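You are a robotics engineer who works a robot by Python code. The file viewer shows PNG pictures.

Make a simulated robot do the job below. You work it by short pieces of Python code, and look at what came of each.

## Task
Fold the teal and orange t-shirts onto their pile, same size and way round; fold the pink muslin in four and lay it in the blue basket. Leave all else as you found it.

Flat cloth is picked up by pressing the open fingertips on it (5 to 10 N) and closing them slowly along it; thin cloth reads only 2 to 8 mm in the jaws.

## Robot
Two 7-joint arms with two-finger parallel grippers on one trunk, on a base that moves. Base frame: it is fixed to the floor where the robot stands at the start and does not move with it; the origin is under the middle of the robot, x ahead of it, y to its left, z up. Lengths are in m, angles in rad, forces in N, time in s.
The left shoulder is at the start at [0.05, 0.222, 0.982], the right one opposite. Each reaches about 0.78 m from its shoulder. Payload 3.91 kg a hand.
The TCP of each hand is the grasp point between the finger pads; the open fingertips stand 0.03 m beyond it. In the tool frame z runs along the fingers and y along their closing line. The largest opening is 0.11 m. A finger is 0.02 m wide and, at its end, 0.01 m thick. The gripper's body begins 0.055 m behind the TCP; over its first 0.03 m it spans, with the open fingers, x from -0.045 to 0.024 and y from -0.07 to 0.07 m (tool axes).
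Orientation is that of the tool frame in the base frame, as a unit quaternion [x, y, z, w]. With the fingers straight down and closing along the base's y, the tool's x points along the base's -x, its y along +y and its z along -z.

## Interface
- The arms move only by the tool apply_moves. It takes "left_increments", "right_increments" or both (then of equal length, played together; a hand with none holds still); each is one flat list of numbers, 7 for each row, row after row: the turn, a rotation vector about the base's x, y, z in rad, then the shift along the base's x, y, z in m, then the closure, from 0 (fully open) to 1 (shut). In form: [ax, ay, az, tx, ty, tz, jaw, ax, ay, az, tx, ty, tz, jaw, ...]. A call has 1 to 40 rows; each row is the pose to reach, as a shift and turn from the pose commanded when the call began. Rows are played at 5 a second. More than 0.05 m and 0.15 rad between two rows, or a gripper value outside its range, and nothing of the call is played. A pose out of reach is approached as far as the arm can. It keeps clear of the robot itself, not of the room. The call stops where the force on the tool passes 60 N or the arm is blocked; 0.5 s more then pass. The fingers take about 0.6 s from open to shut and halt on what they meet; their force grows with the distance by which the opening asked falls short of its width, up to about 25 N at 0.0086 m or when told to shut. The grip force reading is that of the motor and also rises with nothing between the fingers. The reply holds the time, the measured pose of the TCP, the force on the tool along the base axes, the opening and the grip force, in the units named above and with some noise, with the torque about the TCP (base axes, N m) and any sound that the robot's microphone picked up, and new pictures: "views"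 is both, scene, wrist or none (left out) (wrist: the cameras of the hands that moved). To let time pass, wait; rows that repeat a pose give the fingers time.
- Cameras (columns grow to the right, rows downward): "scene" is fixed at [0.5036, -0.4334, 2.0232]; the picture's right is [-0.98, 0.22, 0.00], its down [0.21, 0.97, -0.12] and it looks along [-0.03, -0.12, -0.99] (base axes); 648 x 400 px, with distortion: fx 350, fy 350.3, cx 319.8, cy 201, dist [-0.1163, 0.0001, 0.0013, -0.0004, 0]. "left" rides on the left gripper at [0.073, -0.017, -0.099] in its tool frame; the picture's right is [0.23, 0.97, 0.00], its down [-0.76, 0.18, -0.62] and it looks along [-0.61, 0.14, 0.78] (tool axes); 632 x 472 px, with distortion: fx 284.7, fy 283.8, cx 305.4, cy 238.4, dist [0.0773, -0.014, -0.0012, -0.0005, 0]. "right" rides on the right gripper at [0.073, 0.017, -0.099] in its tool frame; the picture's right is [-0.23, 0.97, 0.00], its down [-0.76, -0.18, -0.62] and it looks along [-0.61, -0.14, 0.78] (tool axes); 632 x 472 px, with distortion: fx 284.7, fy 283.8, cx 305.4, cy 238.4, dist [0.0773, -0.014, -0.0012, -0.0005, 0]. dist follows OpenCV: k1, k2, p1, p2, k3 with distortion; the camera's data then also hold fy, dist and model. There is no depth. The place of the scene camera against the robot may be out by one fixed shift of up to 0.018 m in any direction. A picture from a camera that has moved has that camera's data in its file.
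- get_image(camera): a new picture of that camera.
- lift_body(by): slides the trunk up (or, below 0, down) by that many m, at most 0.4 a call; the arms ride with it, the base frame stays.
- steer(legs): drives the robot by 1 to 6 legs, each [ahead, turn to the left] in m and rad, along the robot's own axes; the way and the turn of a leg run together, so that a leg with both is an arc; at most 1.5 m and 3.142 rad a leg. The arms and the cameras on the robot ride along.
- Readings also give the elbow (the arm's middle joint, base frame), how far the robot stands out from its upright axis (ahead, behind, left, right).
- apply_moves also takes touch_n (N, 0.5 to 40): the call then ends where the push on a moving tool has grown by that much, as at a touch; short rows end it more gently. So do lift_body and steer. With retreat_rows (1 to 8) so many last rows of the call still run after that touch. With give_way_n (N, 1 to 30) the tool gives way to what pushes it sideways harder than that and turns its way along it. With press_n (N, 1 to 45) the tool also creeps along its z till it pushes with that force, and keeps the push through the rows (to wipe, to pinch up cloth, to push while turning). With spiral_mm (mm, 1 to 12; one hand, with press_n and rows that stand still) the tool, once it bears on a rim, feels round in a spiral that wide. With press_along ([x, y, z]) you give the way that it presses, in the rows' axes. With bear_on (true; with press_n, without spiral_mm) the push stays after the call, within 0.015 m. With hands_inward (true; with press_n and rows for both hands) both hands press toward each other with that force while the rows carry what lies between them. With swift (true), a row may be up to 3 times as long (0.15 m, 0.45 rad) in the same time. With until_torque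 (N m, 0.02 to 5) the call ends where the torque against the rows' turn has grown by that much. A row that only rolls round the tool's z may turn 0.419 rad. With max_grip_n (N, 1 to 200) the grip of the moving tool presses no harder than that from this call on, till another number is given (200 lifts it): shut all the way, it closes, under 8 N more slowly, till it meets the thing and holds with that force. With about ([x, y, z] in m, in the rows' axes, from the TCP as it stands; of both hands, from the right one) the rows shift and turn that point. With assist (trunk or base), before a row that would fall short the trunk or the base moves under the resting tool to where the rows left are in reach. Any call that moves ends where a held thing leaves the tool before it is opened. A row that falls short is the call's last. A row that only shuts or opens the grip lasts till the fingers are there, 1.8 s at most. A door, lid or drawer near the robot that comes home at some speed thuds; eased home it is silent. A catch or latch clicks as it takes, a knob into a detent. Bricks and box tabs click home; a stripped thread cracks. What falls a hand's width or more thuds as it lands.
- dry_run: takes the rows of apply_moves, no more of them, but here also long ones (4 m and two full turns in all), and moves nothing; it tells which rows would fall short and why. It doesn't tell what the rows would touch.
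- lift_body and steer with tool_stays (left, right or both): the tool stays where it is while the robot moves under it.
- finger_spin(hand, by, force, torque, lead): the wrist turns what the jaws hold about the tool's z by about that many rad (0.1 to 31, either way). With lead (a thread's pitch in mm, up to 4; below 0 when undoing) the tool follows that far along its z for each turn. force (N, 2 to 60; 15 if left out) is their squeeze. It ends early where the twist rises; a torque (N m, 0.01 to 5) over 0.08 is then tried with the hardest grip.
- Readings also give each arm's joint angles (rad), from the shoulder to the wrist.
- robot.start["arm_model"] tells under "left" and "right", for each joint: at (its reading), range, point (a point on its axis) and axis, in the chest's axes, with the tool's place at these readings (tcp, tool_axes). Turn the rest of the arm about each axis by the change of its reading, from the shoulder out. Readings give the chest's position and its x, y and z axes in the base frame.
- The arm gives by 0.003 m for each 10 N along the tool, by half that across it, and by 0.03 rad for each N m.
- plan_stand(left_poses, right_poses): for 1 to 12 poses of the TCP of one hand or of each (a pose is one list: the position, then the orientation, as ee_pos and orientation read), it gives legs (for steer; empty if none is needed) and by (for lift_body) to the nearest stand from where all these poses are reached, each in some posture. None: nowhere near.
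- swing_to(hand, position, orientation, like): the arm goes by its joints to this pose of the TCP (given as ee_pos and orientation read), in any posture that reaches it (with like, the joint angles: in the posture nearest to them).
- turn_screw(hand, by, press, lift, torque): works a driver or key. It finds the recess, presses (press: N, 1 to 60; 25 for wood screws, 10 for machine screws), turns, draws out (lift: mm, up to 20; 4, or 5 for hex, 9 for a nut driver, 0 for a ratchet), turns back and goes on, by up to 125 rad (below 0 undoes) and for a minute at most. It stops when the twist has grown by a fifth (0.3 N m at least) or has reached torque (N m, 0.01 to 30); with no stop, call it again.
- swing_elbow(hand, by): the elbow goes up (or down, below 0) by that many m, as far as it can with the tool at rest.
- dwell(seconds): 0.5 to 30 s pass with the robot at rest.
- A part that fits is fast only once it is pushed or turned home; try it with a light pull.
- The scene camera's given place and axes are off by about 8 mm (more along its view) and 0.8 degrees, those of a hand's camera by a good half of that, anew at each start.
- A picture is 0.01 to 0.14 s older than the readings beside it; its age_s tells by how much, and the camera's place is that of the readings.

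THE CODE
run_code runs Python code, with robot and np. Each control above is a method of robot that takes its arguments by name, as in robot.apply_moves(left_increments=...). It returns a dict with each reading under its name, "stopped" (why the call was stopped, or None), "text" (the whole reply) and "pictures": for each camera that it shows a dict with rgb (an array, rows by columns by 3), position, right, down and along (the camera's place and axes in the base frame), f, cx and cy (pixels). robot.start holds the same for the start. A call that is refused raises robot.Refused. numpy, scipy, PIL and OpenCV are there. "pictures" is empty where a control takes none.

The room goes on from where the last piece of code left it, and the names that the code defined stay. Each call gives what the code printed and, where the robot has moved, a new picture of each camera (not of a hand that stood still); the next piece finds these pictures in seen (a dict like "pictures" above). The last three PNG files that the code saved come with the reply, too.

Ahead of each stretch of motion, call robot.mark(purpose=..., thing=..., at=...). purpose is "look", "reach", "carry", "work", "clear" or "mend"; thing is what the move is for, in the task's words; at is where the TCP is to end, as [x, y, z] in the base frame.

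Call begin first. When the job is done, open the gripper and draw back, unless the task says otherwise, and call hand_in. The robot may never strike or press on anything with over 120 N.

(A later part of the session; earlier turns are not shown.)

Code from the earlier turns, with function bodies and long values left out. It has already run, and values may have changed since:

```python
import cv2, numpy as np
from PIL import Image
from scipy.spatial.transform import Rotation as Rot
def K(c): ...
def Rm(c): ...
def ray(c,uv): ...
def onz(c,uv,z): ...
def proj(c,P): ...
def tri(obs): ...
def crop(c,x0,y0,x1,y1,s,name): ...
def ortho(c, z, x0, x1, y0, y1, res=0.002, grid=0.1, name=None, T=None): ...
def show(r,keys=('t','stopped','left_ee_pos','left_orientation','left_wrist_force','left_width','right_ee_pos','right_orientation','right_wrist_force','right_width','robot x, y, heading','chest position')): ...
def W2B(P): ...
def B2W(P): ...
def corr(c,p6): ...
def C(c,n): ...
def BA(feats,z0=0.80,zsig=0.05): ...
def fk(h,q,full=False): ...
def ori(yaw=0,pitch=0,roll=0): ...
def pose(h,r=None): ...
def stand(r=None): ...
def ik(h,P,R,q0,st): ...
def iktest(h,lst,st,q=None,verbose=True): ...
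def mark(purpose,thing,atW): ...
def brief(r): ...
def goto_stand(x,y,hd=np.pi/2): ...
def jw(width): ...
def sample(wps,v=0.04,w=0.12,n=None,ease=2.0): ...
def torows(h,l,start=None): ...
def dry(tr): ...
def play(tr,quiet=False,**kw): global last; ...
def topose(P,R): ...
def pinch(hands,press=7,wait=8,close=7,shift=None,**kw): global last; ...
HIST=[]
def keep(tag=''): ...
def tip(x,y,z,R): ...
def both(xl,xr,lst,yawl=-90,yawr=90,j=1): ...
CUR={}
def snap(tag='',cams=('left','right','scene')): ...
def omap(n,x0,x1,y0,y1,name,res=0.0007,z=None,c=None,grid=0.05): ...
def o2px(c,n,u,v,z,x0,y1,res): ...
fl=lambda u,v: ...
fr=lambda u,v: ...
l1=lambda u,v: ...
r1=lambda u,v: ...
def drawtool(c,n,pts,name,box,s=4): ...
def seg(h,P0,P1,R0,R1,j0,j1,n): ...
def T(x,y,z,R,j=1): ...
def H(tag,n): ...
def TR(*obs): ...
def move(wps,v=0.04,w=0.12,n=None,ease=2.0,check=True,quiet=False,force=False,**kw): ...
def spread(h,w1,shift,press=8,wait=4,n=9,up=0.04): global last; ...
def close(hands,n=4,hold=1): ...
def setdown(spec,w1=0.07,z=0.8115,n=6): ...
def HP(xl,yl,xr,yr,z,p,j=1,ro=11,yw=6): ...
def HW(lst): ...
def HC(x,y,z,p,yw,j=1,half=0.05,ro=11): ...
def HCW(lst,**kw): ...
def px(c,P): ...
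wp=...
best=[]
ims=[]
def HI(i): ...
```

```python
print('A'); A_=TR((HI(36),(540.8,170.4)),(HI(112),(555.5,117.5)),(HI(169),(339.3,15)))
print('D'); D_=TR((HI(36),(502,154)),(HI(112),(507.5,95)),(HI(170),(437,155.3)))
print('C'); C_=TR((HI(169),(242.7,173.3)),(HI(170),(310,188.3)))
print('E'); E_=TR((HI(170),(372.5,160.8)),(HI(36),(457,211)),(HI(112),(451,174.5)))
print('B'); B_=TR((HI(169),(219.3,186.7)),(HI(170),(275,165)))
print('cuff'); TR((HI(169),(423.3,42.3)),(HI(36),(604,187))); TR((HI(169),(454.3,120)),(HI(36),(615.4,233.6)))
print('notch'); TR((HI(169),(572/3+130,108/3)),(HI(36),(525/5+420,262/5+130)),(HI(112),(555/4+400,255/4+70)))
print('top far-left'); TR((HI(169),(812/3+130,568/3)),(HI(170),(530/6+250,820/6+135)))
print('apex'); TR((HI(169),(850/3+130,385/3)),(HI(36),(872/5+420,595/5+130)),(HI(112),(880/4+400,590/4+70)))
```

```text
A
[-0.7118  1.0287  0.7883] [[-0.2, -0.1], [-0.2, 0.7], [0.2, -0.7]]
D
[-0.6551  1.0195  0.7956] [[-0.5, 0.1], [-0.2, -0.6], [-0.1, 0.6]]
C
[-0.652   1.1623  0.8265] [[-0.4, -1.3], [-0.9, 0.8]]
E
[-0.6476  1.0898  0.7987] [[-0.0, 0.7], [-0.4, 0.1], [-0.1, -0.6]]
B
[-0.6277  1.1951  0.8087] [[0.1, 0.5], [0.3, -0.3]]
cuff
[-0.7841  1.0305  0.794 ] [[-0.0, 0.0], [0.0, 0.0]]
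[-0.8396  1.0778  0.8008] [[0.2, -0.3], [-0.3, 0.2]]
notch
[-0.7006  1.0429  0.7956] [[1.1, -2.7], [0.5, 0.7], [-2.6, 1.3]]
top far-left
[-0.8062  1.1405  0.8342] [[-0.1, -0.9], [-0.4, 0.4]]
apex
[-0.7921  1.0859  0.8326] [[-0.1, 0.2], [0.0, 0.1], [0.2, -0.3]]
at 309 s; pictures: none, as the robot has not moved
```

```python
wp={'left':[T(-0.695,1.05,0.91,ori(-40,0,0),jw(0.07)),T(-0.69,1.02,0.865,ori(-80,0,0),jw(0.056))]}
move(wp,v=0.04,w=0.135)
snap('or2')
crop(CUR['left'],130,0,500,300,3,'a.png')
omap('left',-0.80,-0.60,0.97,1.15,'b.png',0.00025,z=0.792)
```

```text
DRY: every row is in reach
t=311.9 stopped=None
 left P=[-0.69    1.0204  0.895 ] z=[-0. -0. -1.] y=[-0.17  0.99 -0.  ] F=[-0.3  1.1  1.9] w=0.0567 gf=0.2 q=[ 1.34  0.76 -1.41  1.74  1.4  -1.6  -0.99]
 right P=[-0.545   1.1597  0.9898] z=[-0.18  0.   -0.98] y=[ 0.08 -1.   -0.02] F=[1.1 1.3 0.1] w=0.0884 gf=0.1 q=[ 1.48  0.27 -1.29  1.44  1.43 -1.64  0.04] 
 stand [-0.29   0.735  1.13   2.131] left joints allow a turn about the tool's z of: [1.92, -4.014]
at 312 s; pictures: scene, left, a.png, b.png
```

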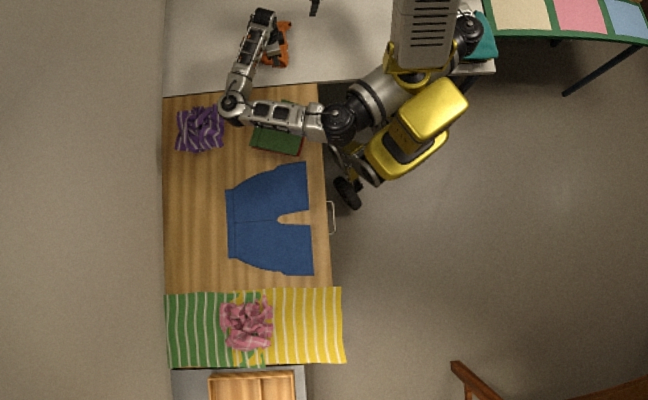

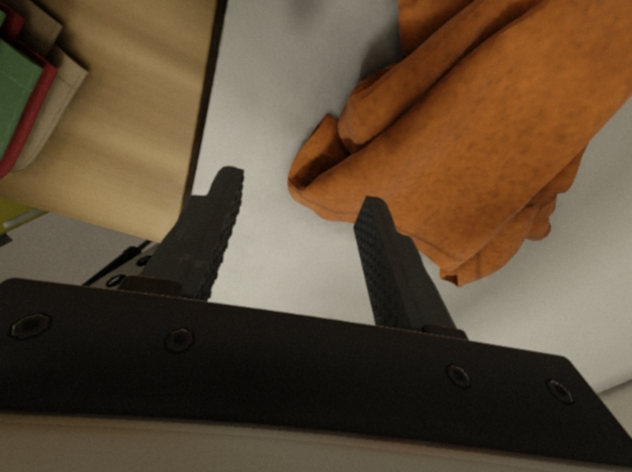

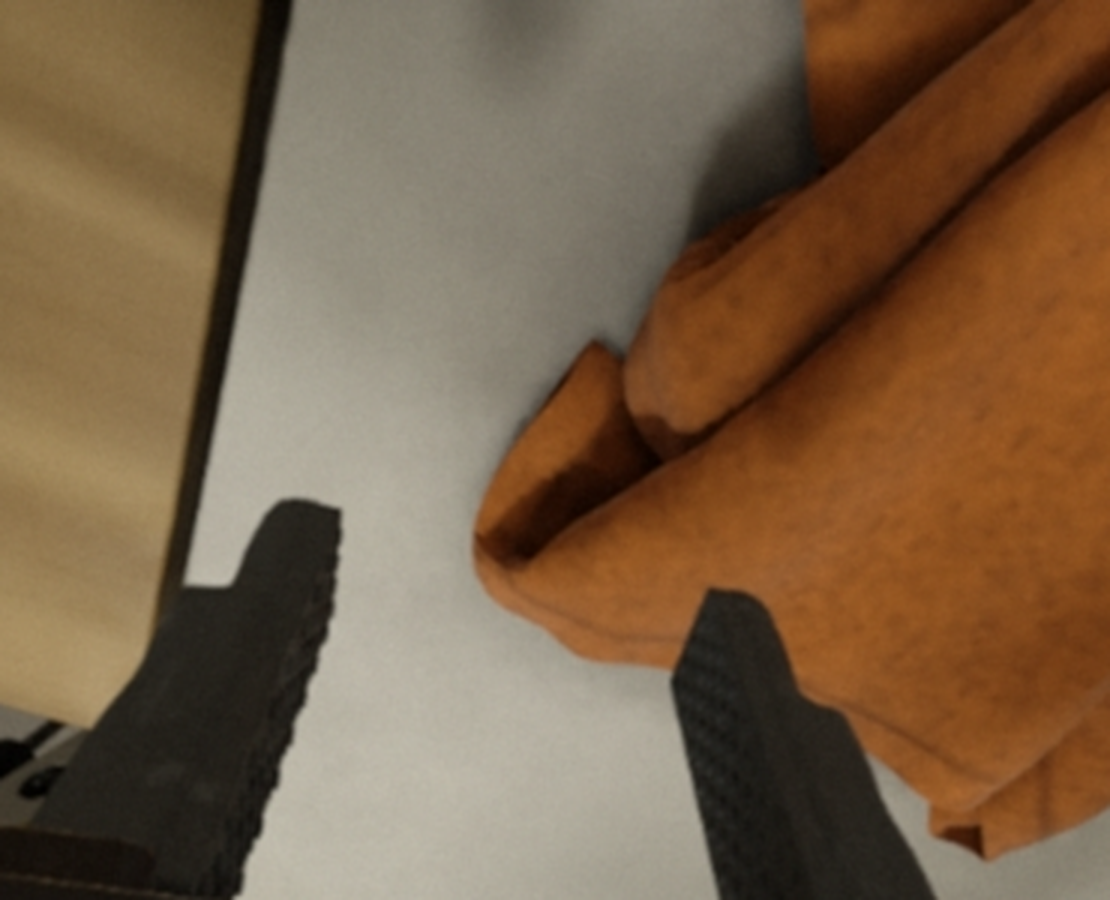

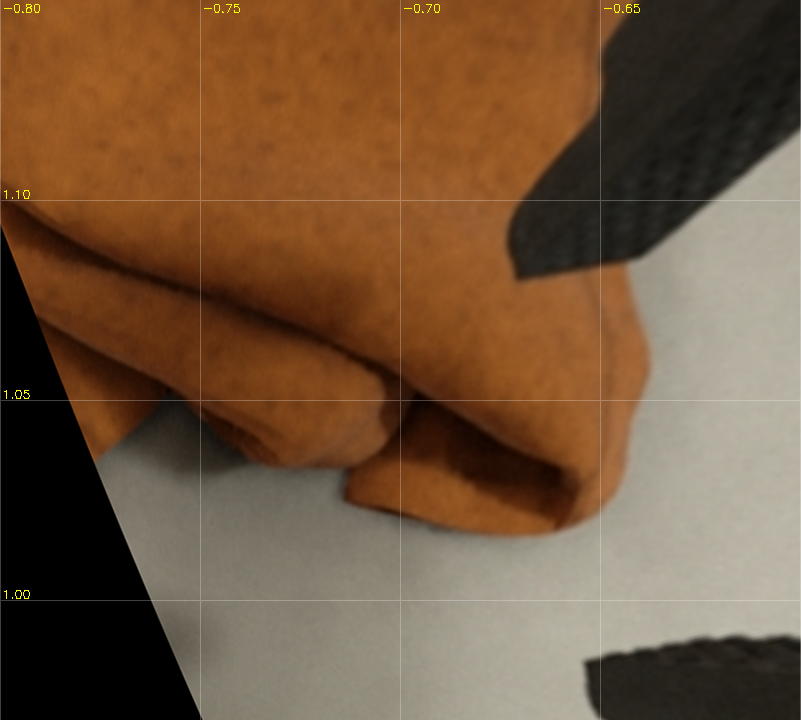

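```python
mark('reach','orange t-shirt',[-0.694,1.022,0.812])
R=ori(-108,0,0)
move({'left':[T(-0.696,1.017,0.815,R,jw(0.042)),T(-0.694,1.0225,0.781,R,jw(0.04))]},v=0.025,w=0.135)
snap('or3',cams=('left',))
crop(CUR['left'],130,0,500,300,3,'a.png')
pinch(['left'],press=7,wait=3,close=7,shift={'left':[0.016*0.31,0.016*0.95,0]})
```

```text
DRY: every row is in reach
t=314.1 stopped=None
 left P=[-0.6942  1.0228  0.8146] z=[ 0.    0.01 -1.  ] y=[0.31 0.95 0.01] F=[ 0.2 -2.4 10.3] w=0.0401 gf=0.1 q=[ 1.23  0.74 -1.51  1.65  1.3  -1.41 -1.52]
 right P=[-0.5447  1.1592  0.9901] z=[-0.18  0.   -0.98] y=[ 0.09 -1.   -0.02] F=[0.9 1.3 0. ] w=0.0884 gf=0.0 q=[ 1.48  0.27 -1.29  1.44  1.43 -1.63  0.04] 
 stand [-0.29   0.735  1.13   2.131] left joints allow a turn about the tool's z of: [1.396, -4.887]
t=316.4 stopped=None
 left P=[-0.6892  1.0371  0.8143] z=[-0.    0.01 -1.  ] y=[0.31 0.95 0.01] F=[-1.7 -2.1  6.7] w=0.0019 gf=25.2 q=[ 1.23  0.68 -1.51  1.6   1.3  -1.42 -1.52]
 right P=[-0.5447  1.1593  0.9901] z=[-0.18  0.   -0.98] y=[ 0.08 -1.   -0.02] F=[1.  1.1 0.1] w=0.0884 gf=0.1 q=[ 1.48  0.27 -1.29  1.44  1.43 -1.64  0.04] 
 stand [-0.29   0.735  1.13   2.131] left joints allow a turn about the tool's z of: [1.396, -4.887]
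at 316 s; pictures: scene, left, a.png
```

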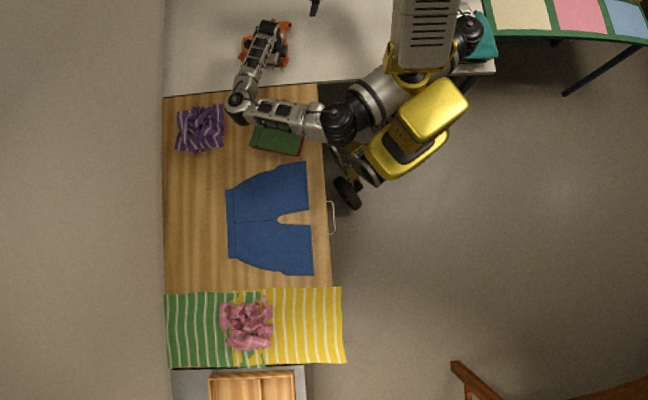

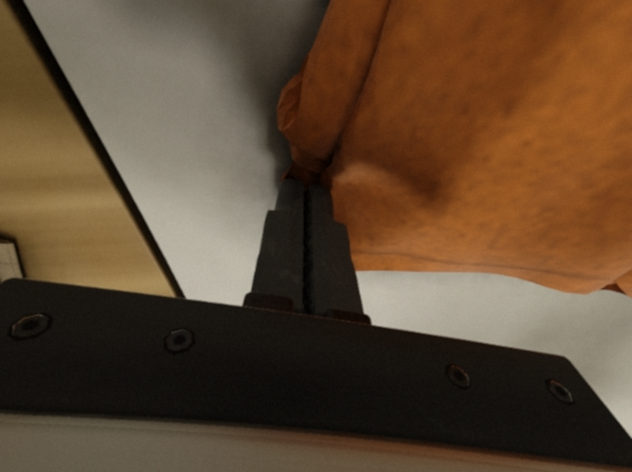

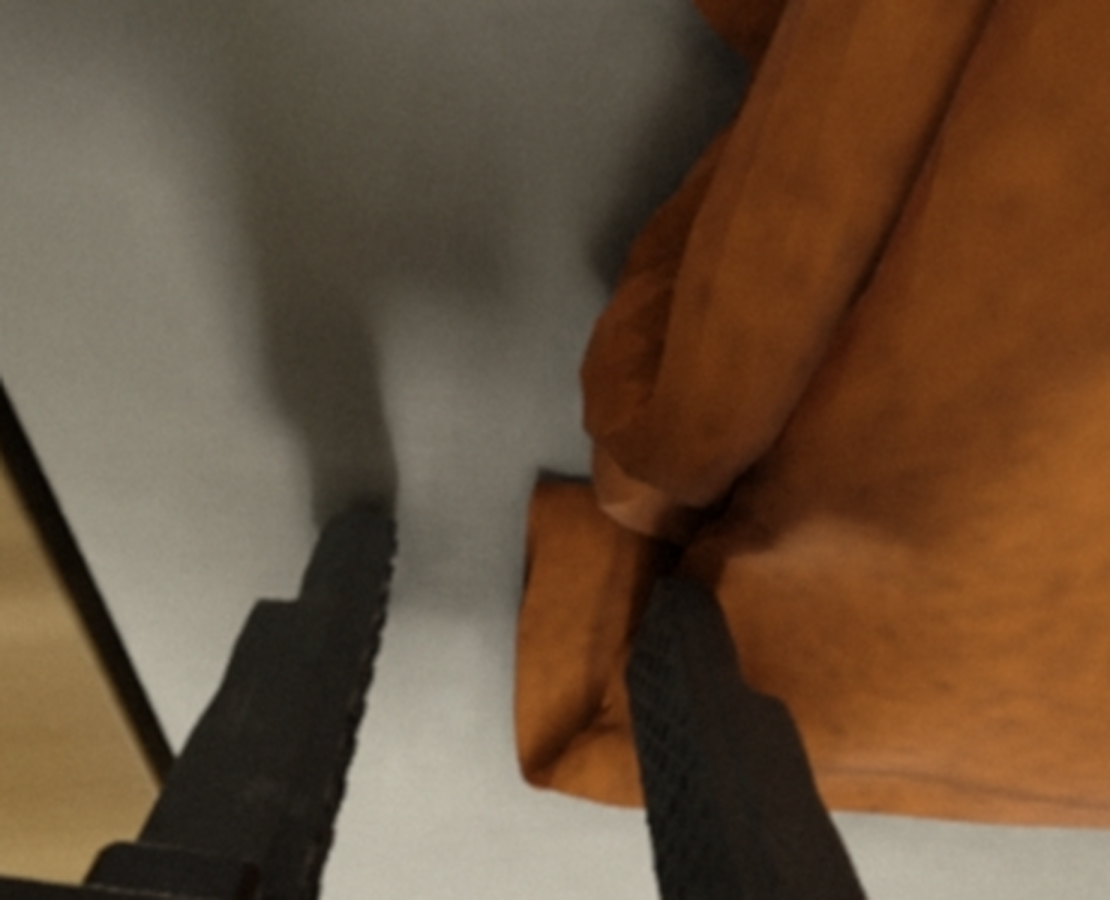

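```python
mark('work','orange t-shirt',[-0.56,1.13,1.12])
Z=lambda d:Rot.from_euler('z',d,degrees=True)
wp={'left':[T(-0.688,1.04,0.84,ori(-104,0,0)),T(-0.66,1.07,0.96,Z(25)*ori(-105,8,0)),T(-0.58,1.13,1.10,Z(20)*ori(-90,25,0))],
    'right':[T(-0.50,1.17,0.97,ori(95,0,12),jw(0.09)),T(-0.40,1.19,0.99,ori(95,0,18),jw(0.09)),T(-0.30,1.20,1.0,ori(95,0,22),jw(0.10))]}
move(wp,v=0.035,w=0.12)
snap('or4')
crop(CUR['scene'],200,0,400,120,5,'a.png')
```

```text
DRY: every row is in reach
t=319.5 stopped=None
 left P=[-0.5758  1.1186  1.1247] z=[-0.13  0.4  -0.91] y=[-0.31  0.85  0.42] F=[-1.2 -1.7 -0.2] w=0.0019 gf=24.9 q=[ 1.74  0.38 -1.22  1.68  1.39 -1.75 -0.52]
 right P=[-0.289   1.2003  1.0275] z=[-0.37 -0.   -0.93] y=[ 0.08 -1.   -0.03] F=[ 0.3 -0.3  0.9] w=0.0985 gf=0.1 q=[ 1.3   1.24 -0.99  2.1   1.72 -1.52 -0.24] 
 stand [-0.291  0.735  1.13   2.131] left joints allow a turn about the tool's z of: [2.443, -3.491] right joints allow a turn about the tool's z of: [3.142, -2.618]
at 319 s; pictures: scene, right, left, a.png
```

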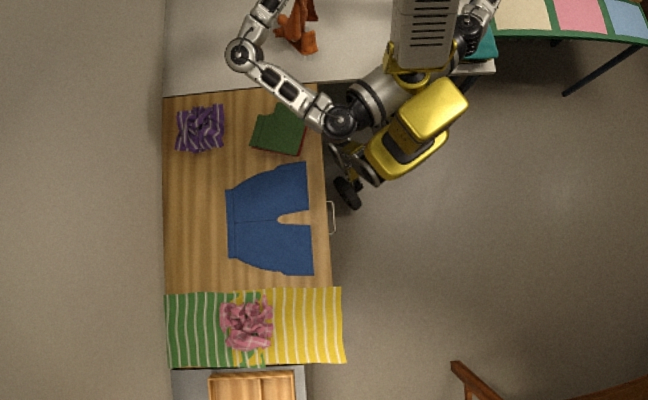

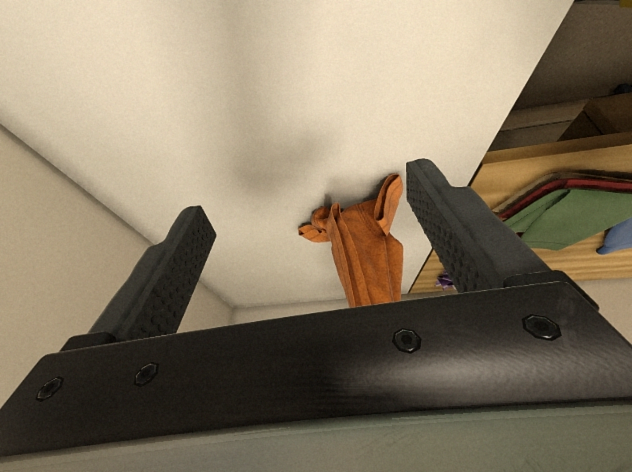

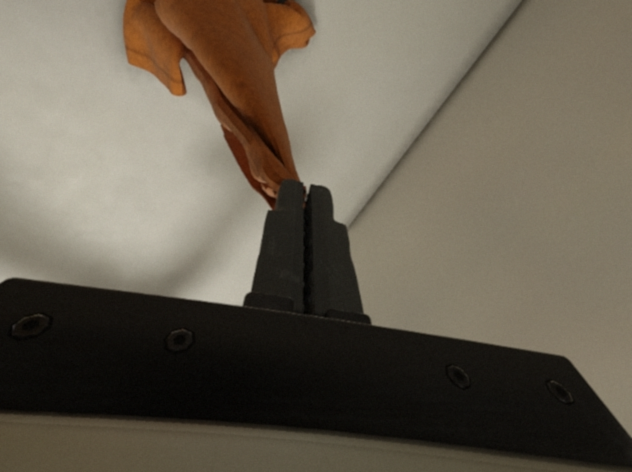

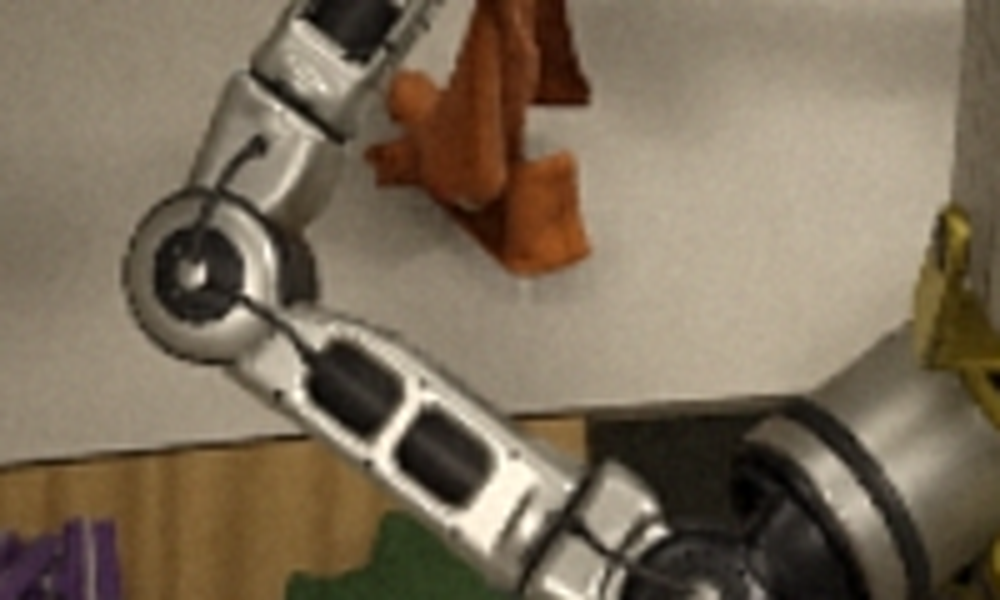

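```python
crop(CUR['right'],270,150,430,320,6,'a.png')
crop(CUR['left'],100,0,340,230,4.5,'b.png')
```

```text
at 319 s; pictures: a.png, b.png
```

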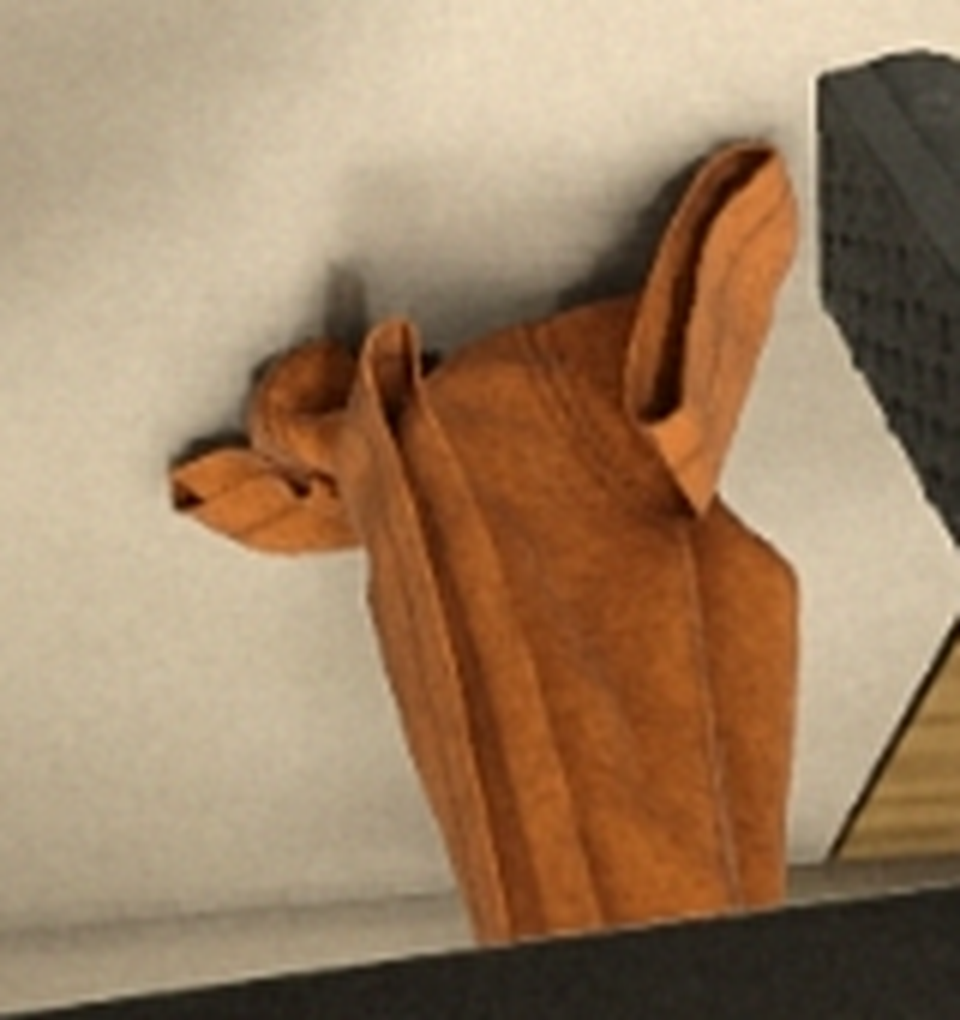

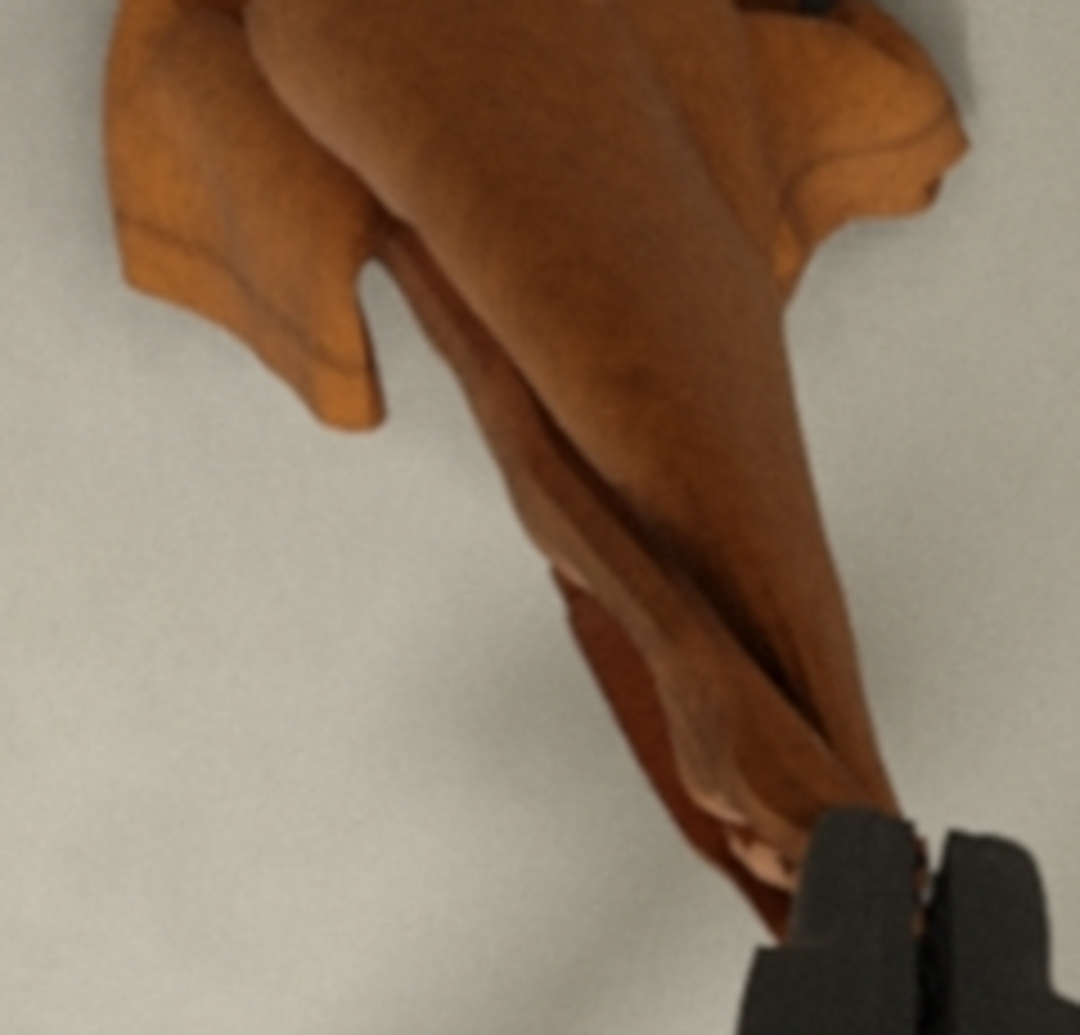

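```python
wp={'left':[T(-0.56,1.13,1.215,Z(32)*ori(-90,52,0))],
    'right':[T(-0.33,1.24,1.0,Z(25)*ori(90,0,42),jw(0.10))]}
move(wp,v=0.035,w=0.12)
snap('or5')
last=robot.steer(legs=[[0,float(np.radians(90)-stand()[3])]]); brief(last)
snap('or6')
crop(CUR['scene'],280,0,480,120,5,'a.png')
crop(H('or5','right'),170,60,470,320,3.5,'b.png')
crop(CUR['right'],170,60,470,320,3.5,'c.png')
```

```text
DRY: every row is in reach
t=322.4 stopped=None
 left P=[-0.5472  1.1096  1.233 ] z=[-0.42  0.67 -0.61] y=[-0.32  0.52  0.79] F=[-0.9 -2.1 -1.3] w=0.0019 gf=25.0 q=[ 2.06  0.32 -1.32  1.81  1.2  -1.77 -0.16]
 right P=[-0.3121  1.2486  1.0224] z=[-0.61 -0.28 -0.74] y=[ 0.42 -0.91 -0.  ] F=[1.3 0.2 0.5] w=0.0985 gf=0.0 q=[ 1.16  1.16 -0.93  1.71  2.04 -1.41 -0.94] 
 stand [-0.29   0.735  1.13   2.131] left joints allow a turn about the tool's z of: [2.793, -3.316] right joints allow a turn about the tool's z of: [4.014, -2.094]
t=324.5 stopped=None
 left P=[-0.3074  1.1895  1.2333] z=[ 0.    0.79 -0.62] y=[0.01 0.62 0.79] F=[-1.6 -1.8 -0.6] w=0.0019 gf=25.0 q=[ 2.06  0.32 -1.32  1.81  1.2  -1.77 -0.16]
 right P=[-0.0342  1.1808  1.0222] z=[-0.66  0.09 -0.74] y=[-0.13 -0.99 -0.  ] F=[ 1.1 -0.3  1.2] w=0.0985 gf=0.0 q=[ 1.16  1.16 -0.93  1.71  2.04 -1.41 -0.94] 
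 stand [-0.291  0.735  1.13   1.566]
at 325 s; pictures: scene, right, left, a.png, b.png, c.png
```

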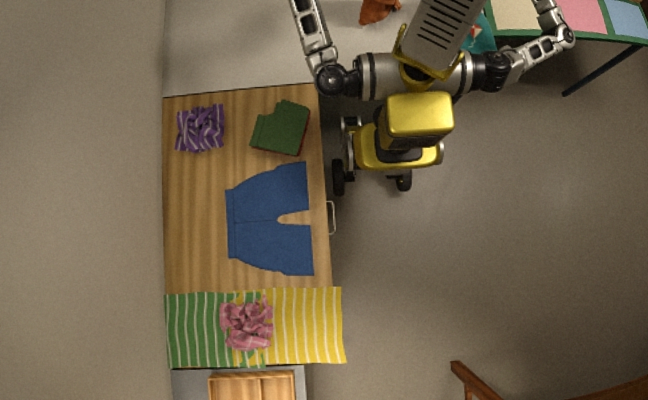

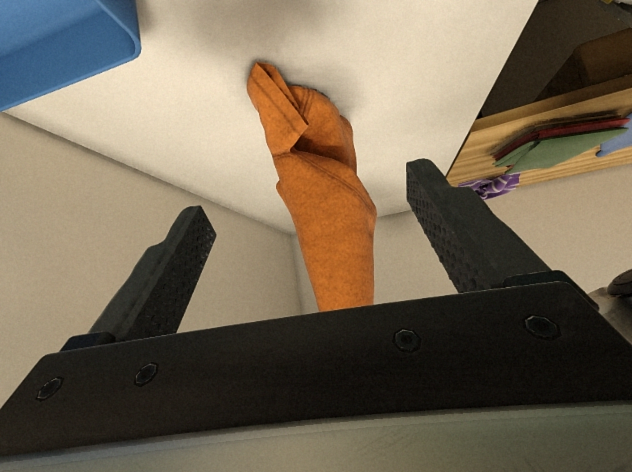

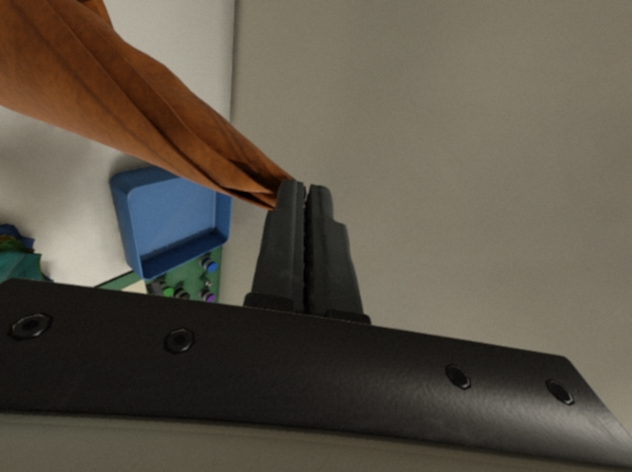

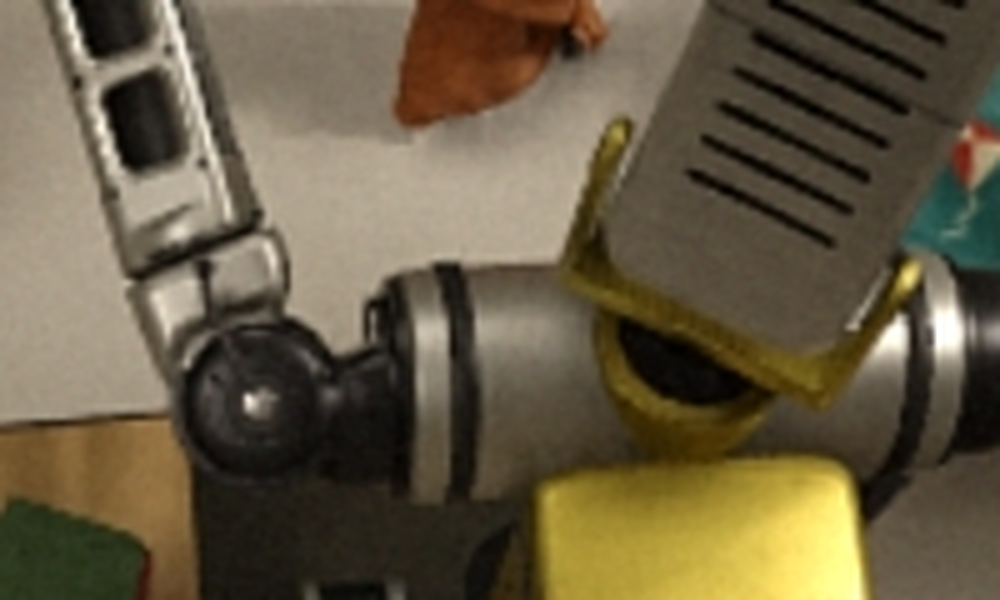

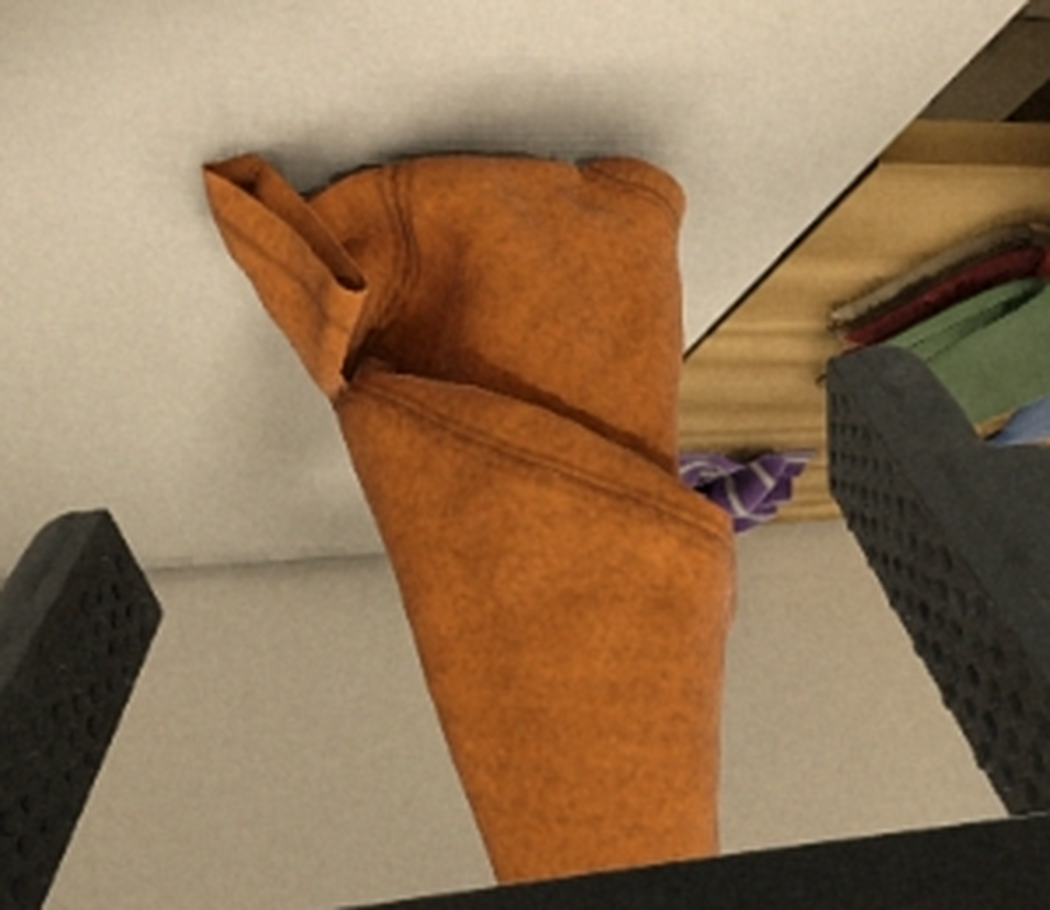

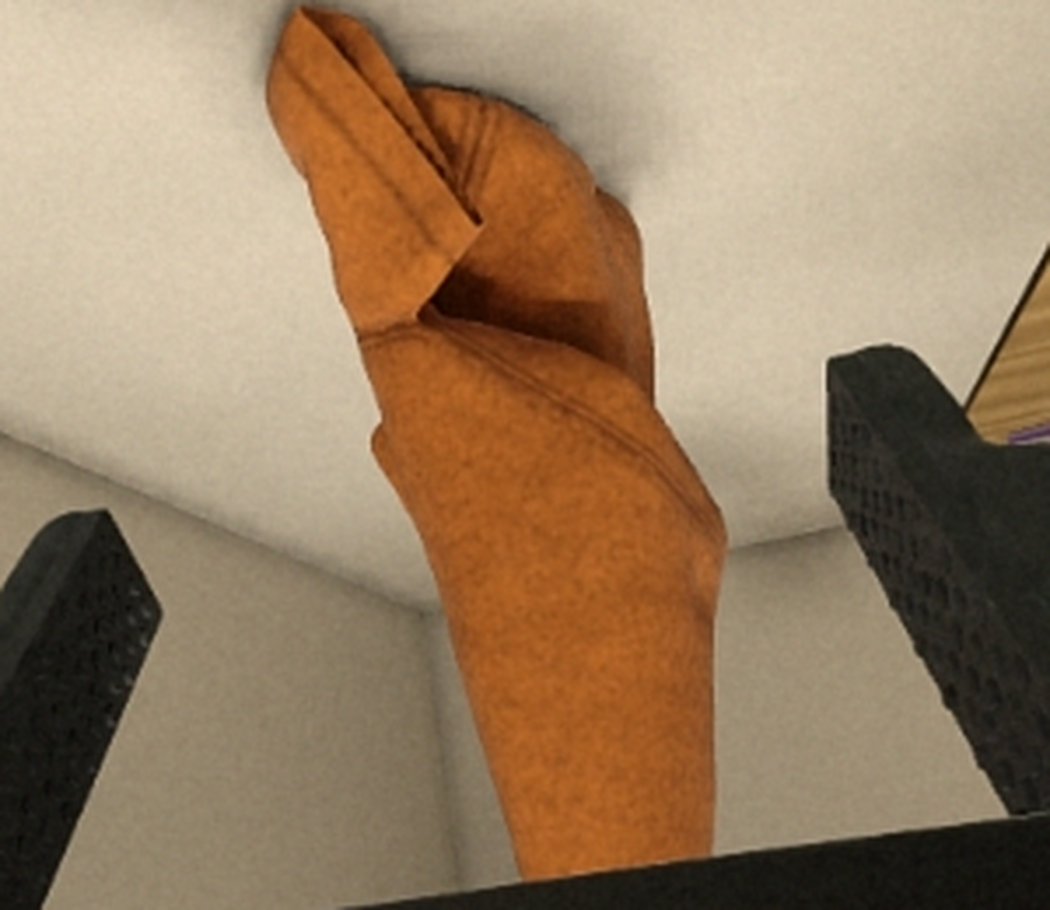

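```python
Rr=H('or6','right'); Sc=H('or6','scene'); L=H('or6','left')
print('E'); E_=TR((Rr,(377,216)),(Sc,(361,24.4)))
print(proj(L,W2B(E_)), proj(Sc,W2B([-0.307,1.213,1.215])))
crop(Sc,340,0,420,40,12,'a.png')
crop(L,0,0,330,240,3.5,'b.png')
```

```text
E
[-0.382   1.1235  0.9288] [[15.0, -14.8], [-1.3, -9.6]]
[[-226.3486 -160.8445]] [[389.9447 -73.4122]]
at 325 s; pictures: a.png, b.png
```

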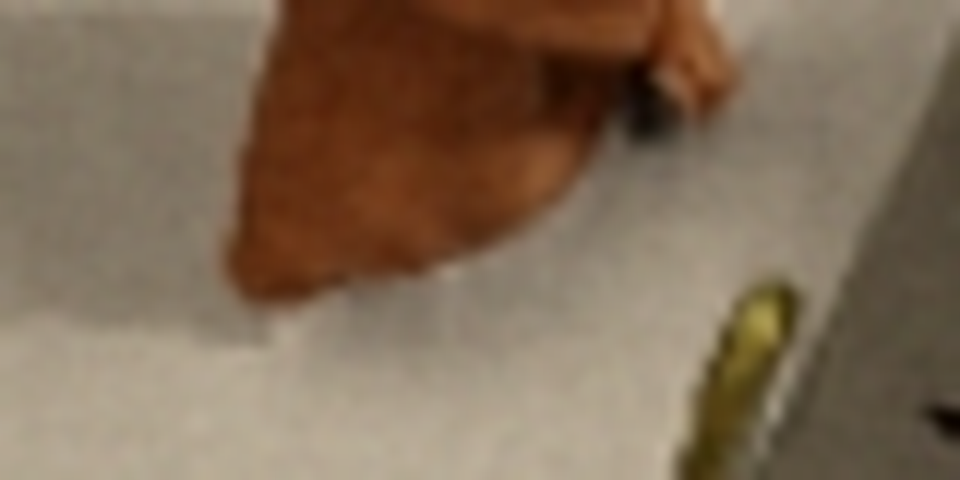

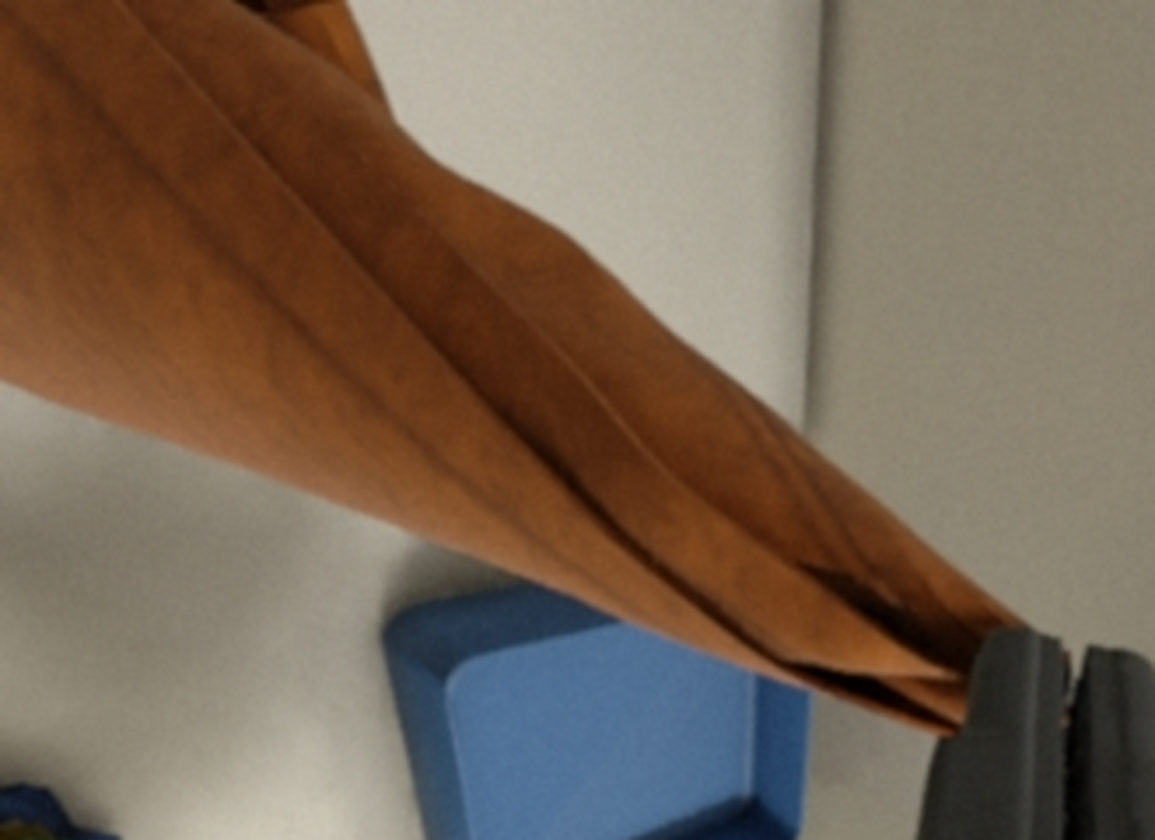

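```python
wp={'left':[T(-0.33,1.16,1.165,ori(-78,32,0)),T(-0.31,1.075,1.10,ori(-65,14,0))],
    'right':[T(-0.06,1.15,1.0,ori(84,0,40),jw(0.10)),T(-0.07,1.10,0.995,ori(88,0,36),jw(0.10))]}
move(wp,v=0.03,w=0.12)
snap('or7')
crop(CUR['scene'],300,0,460,90,6,'a.png')
crop(CUR['right'],170,60,470,320,3.5,'c.png')
```

```text
DRY: every row is in reach
t=328.9 stopped=None
 left P=[-0.31    1.0678  1.1289] z=[ 0.    0.24 -0.97] y=[-0.42  0.88  0.22] F=[0.6 0.7 1.3] w=0.0019 gf=25.0 q=[ 2.05  0.35 -1.39  1.96  1.88 -1.73  0.52]
 right P=[-0.0523  1.0997  1.0189] z=[-0.59 -0.   -0.81] y=[-0.03 -1.    0.02] F=[1.2 0.7 0.9] w=0.0985 gf=0.0 q=[ 1.12  1.32 -0.92  2.03  2.06 -1.42 -0.85] 
 stand [-0.29   0.735  1.13   1.566] left joints allow a turn about the tool's z of: [3.491, -2.967] right joints allow a turn about the tool's z of: [3.84, -2.094]
at 329 s; pictures: scene, right, left, a.png, c.png
```

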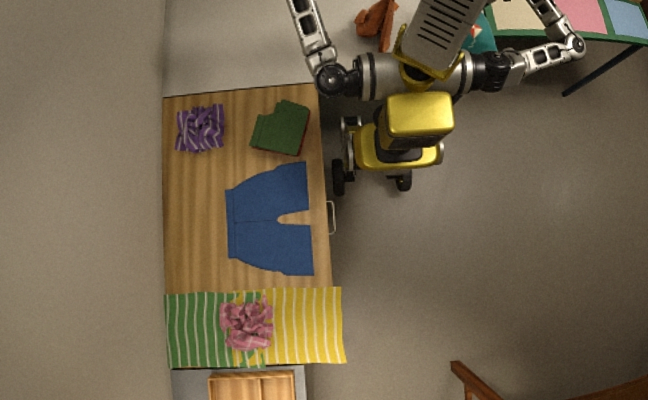

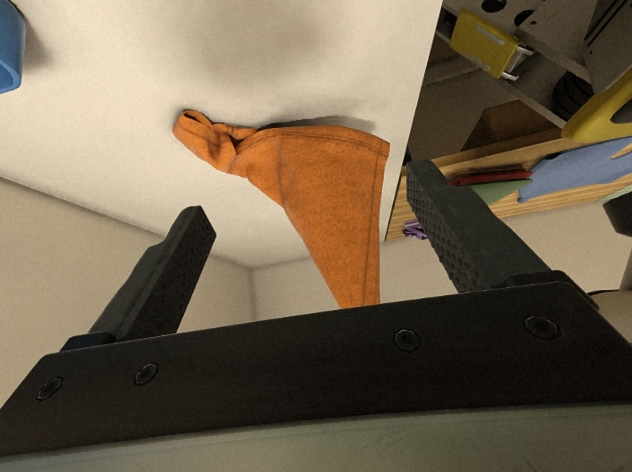

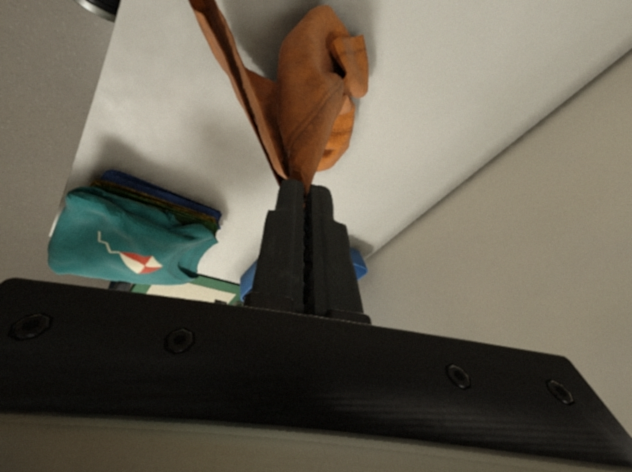

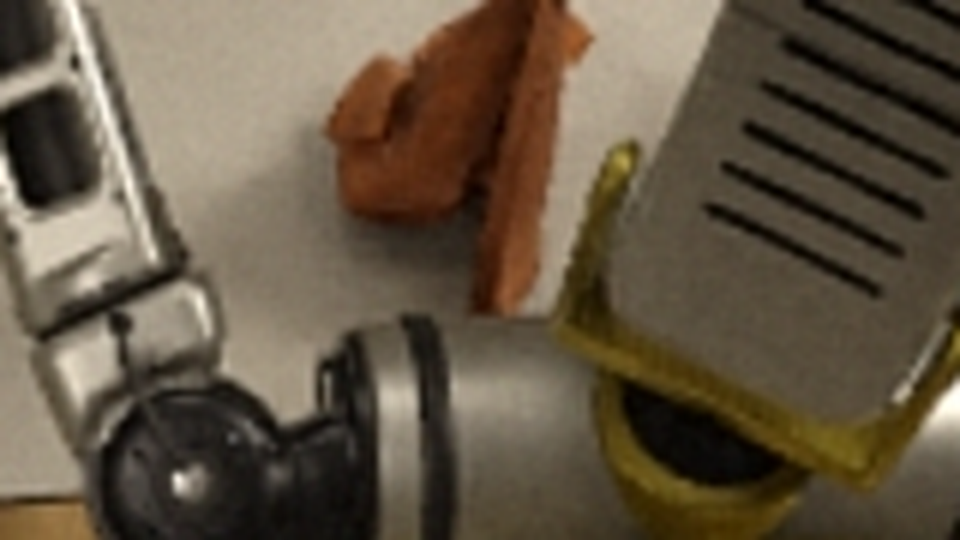

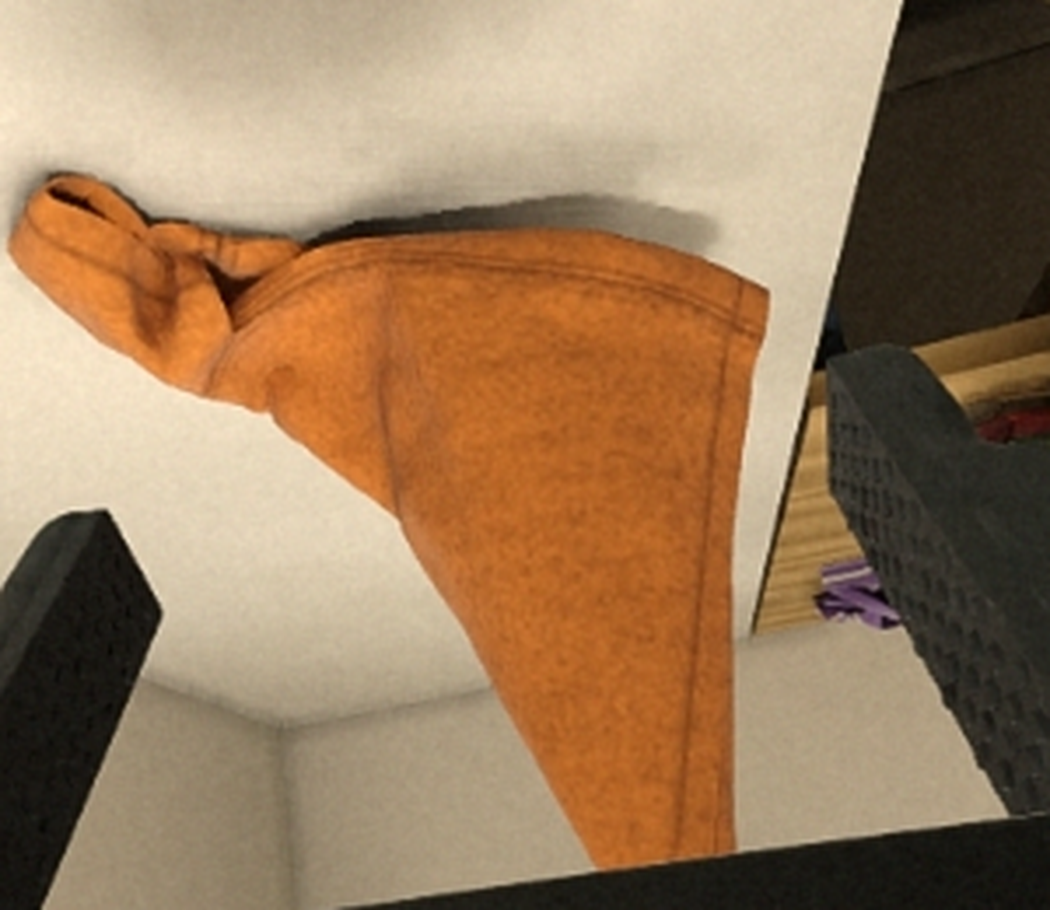

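```python
wp={'left':[T(-0.335,1.075,1.045,ori(-72,10,0)),T(-0.42,1.075,0.96,ori(-82,4,0)),T(-0.51,1.075,0.875,ori(-90,0,0))],
    'right':[T(-0.12,1.09,0.99,ori(88,0,30),jw(0.09)),T(-0.19,1.07,0.96,ori(88,0,18),jw(0.07)),T(-0.27,1.05,0.90,ori(88,0,5),jw(0.06))]}
move(wp,v=0.03,w=0.12)
snap('or8')
omap('left',-0.60,-0.15,0.95,1.35,'b.png',0.0005)
omap('right',-0.60,-0.15,0.95,1.35,'c.png',0.0005)
```

```text
DRY: every row is in reach
t=333.9 stopped=None
 left P=[-0.5094  1.0749  0.905 ] z=[-0.  0. -1.] y=[-0.01  1.    0.  ] F=[1.8 0.7 1.6] w=0.0019 gf=25.1 q=[ 1.54  1.09 -1.67  2.24  1.48 -1.48 -0.39]
 right P=[-0.2675  1.0498  0.93  ] z=[-0.08  0.   -1.  ] y=[-0.04 -1.    0.  ] F=[0.4 0.7 1.9] w=0.0594 gf=0.1 q=[ 1.34  0.4  -1.39  2.11  1.42 -1.68  0.14] 
 stand [-0.29   0.735  1.13   1.566] left joints allow a turn about the tool's z of: [2.618, -3.316] right joints allow a turn about the tool's z of: [2.967, -3.142]
at 334 s; pictures: scene, right, left, b.png, c.png
```

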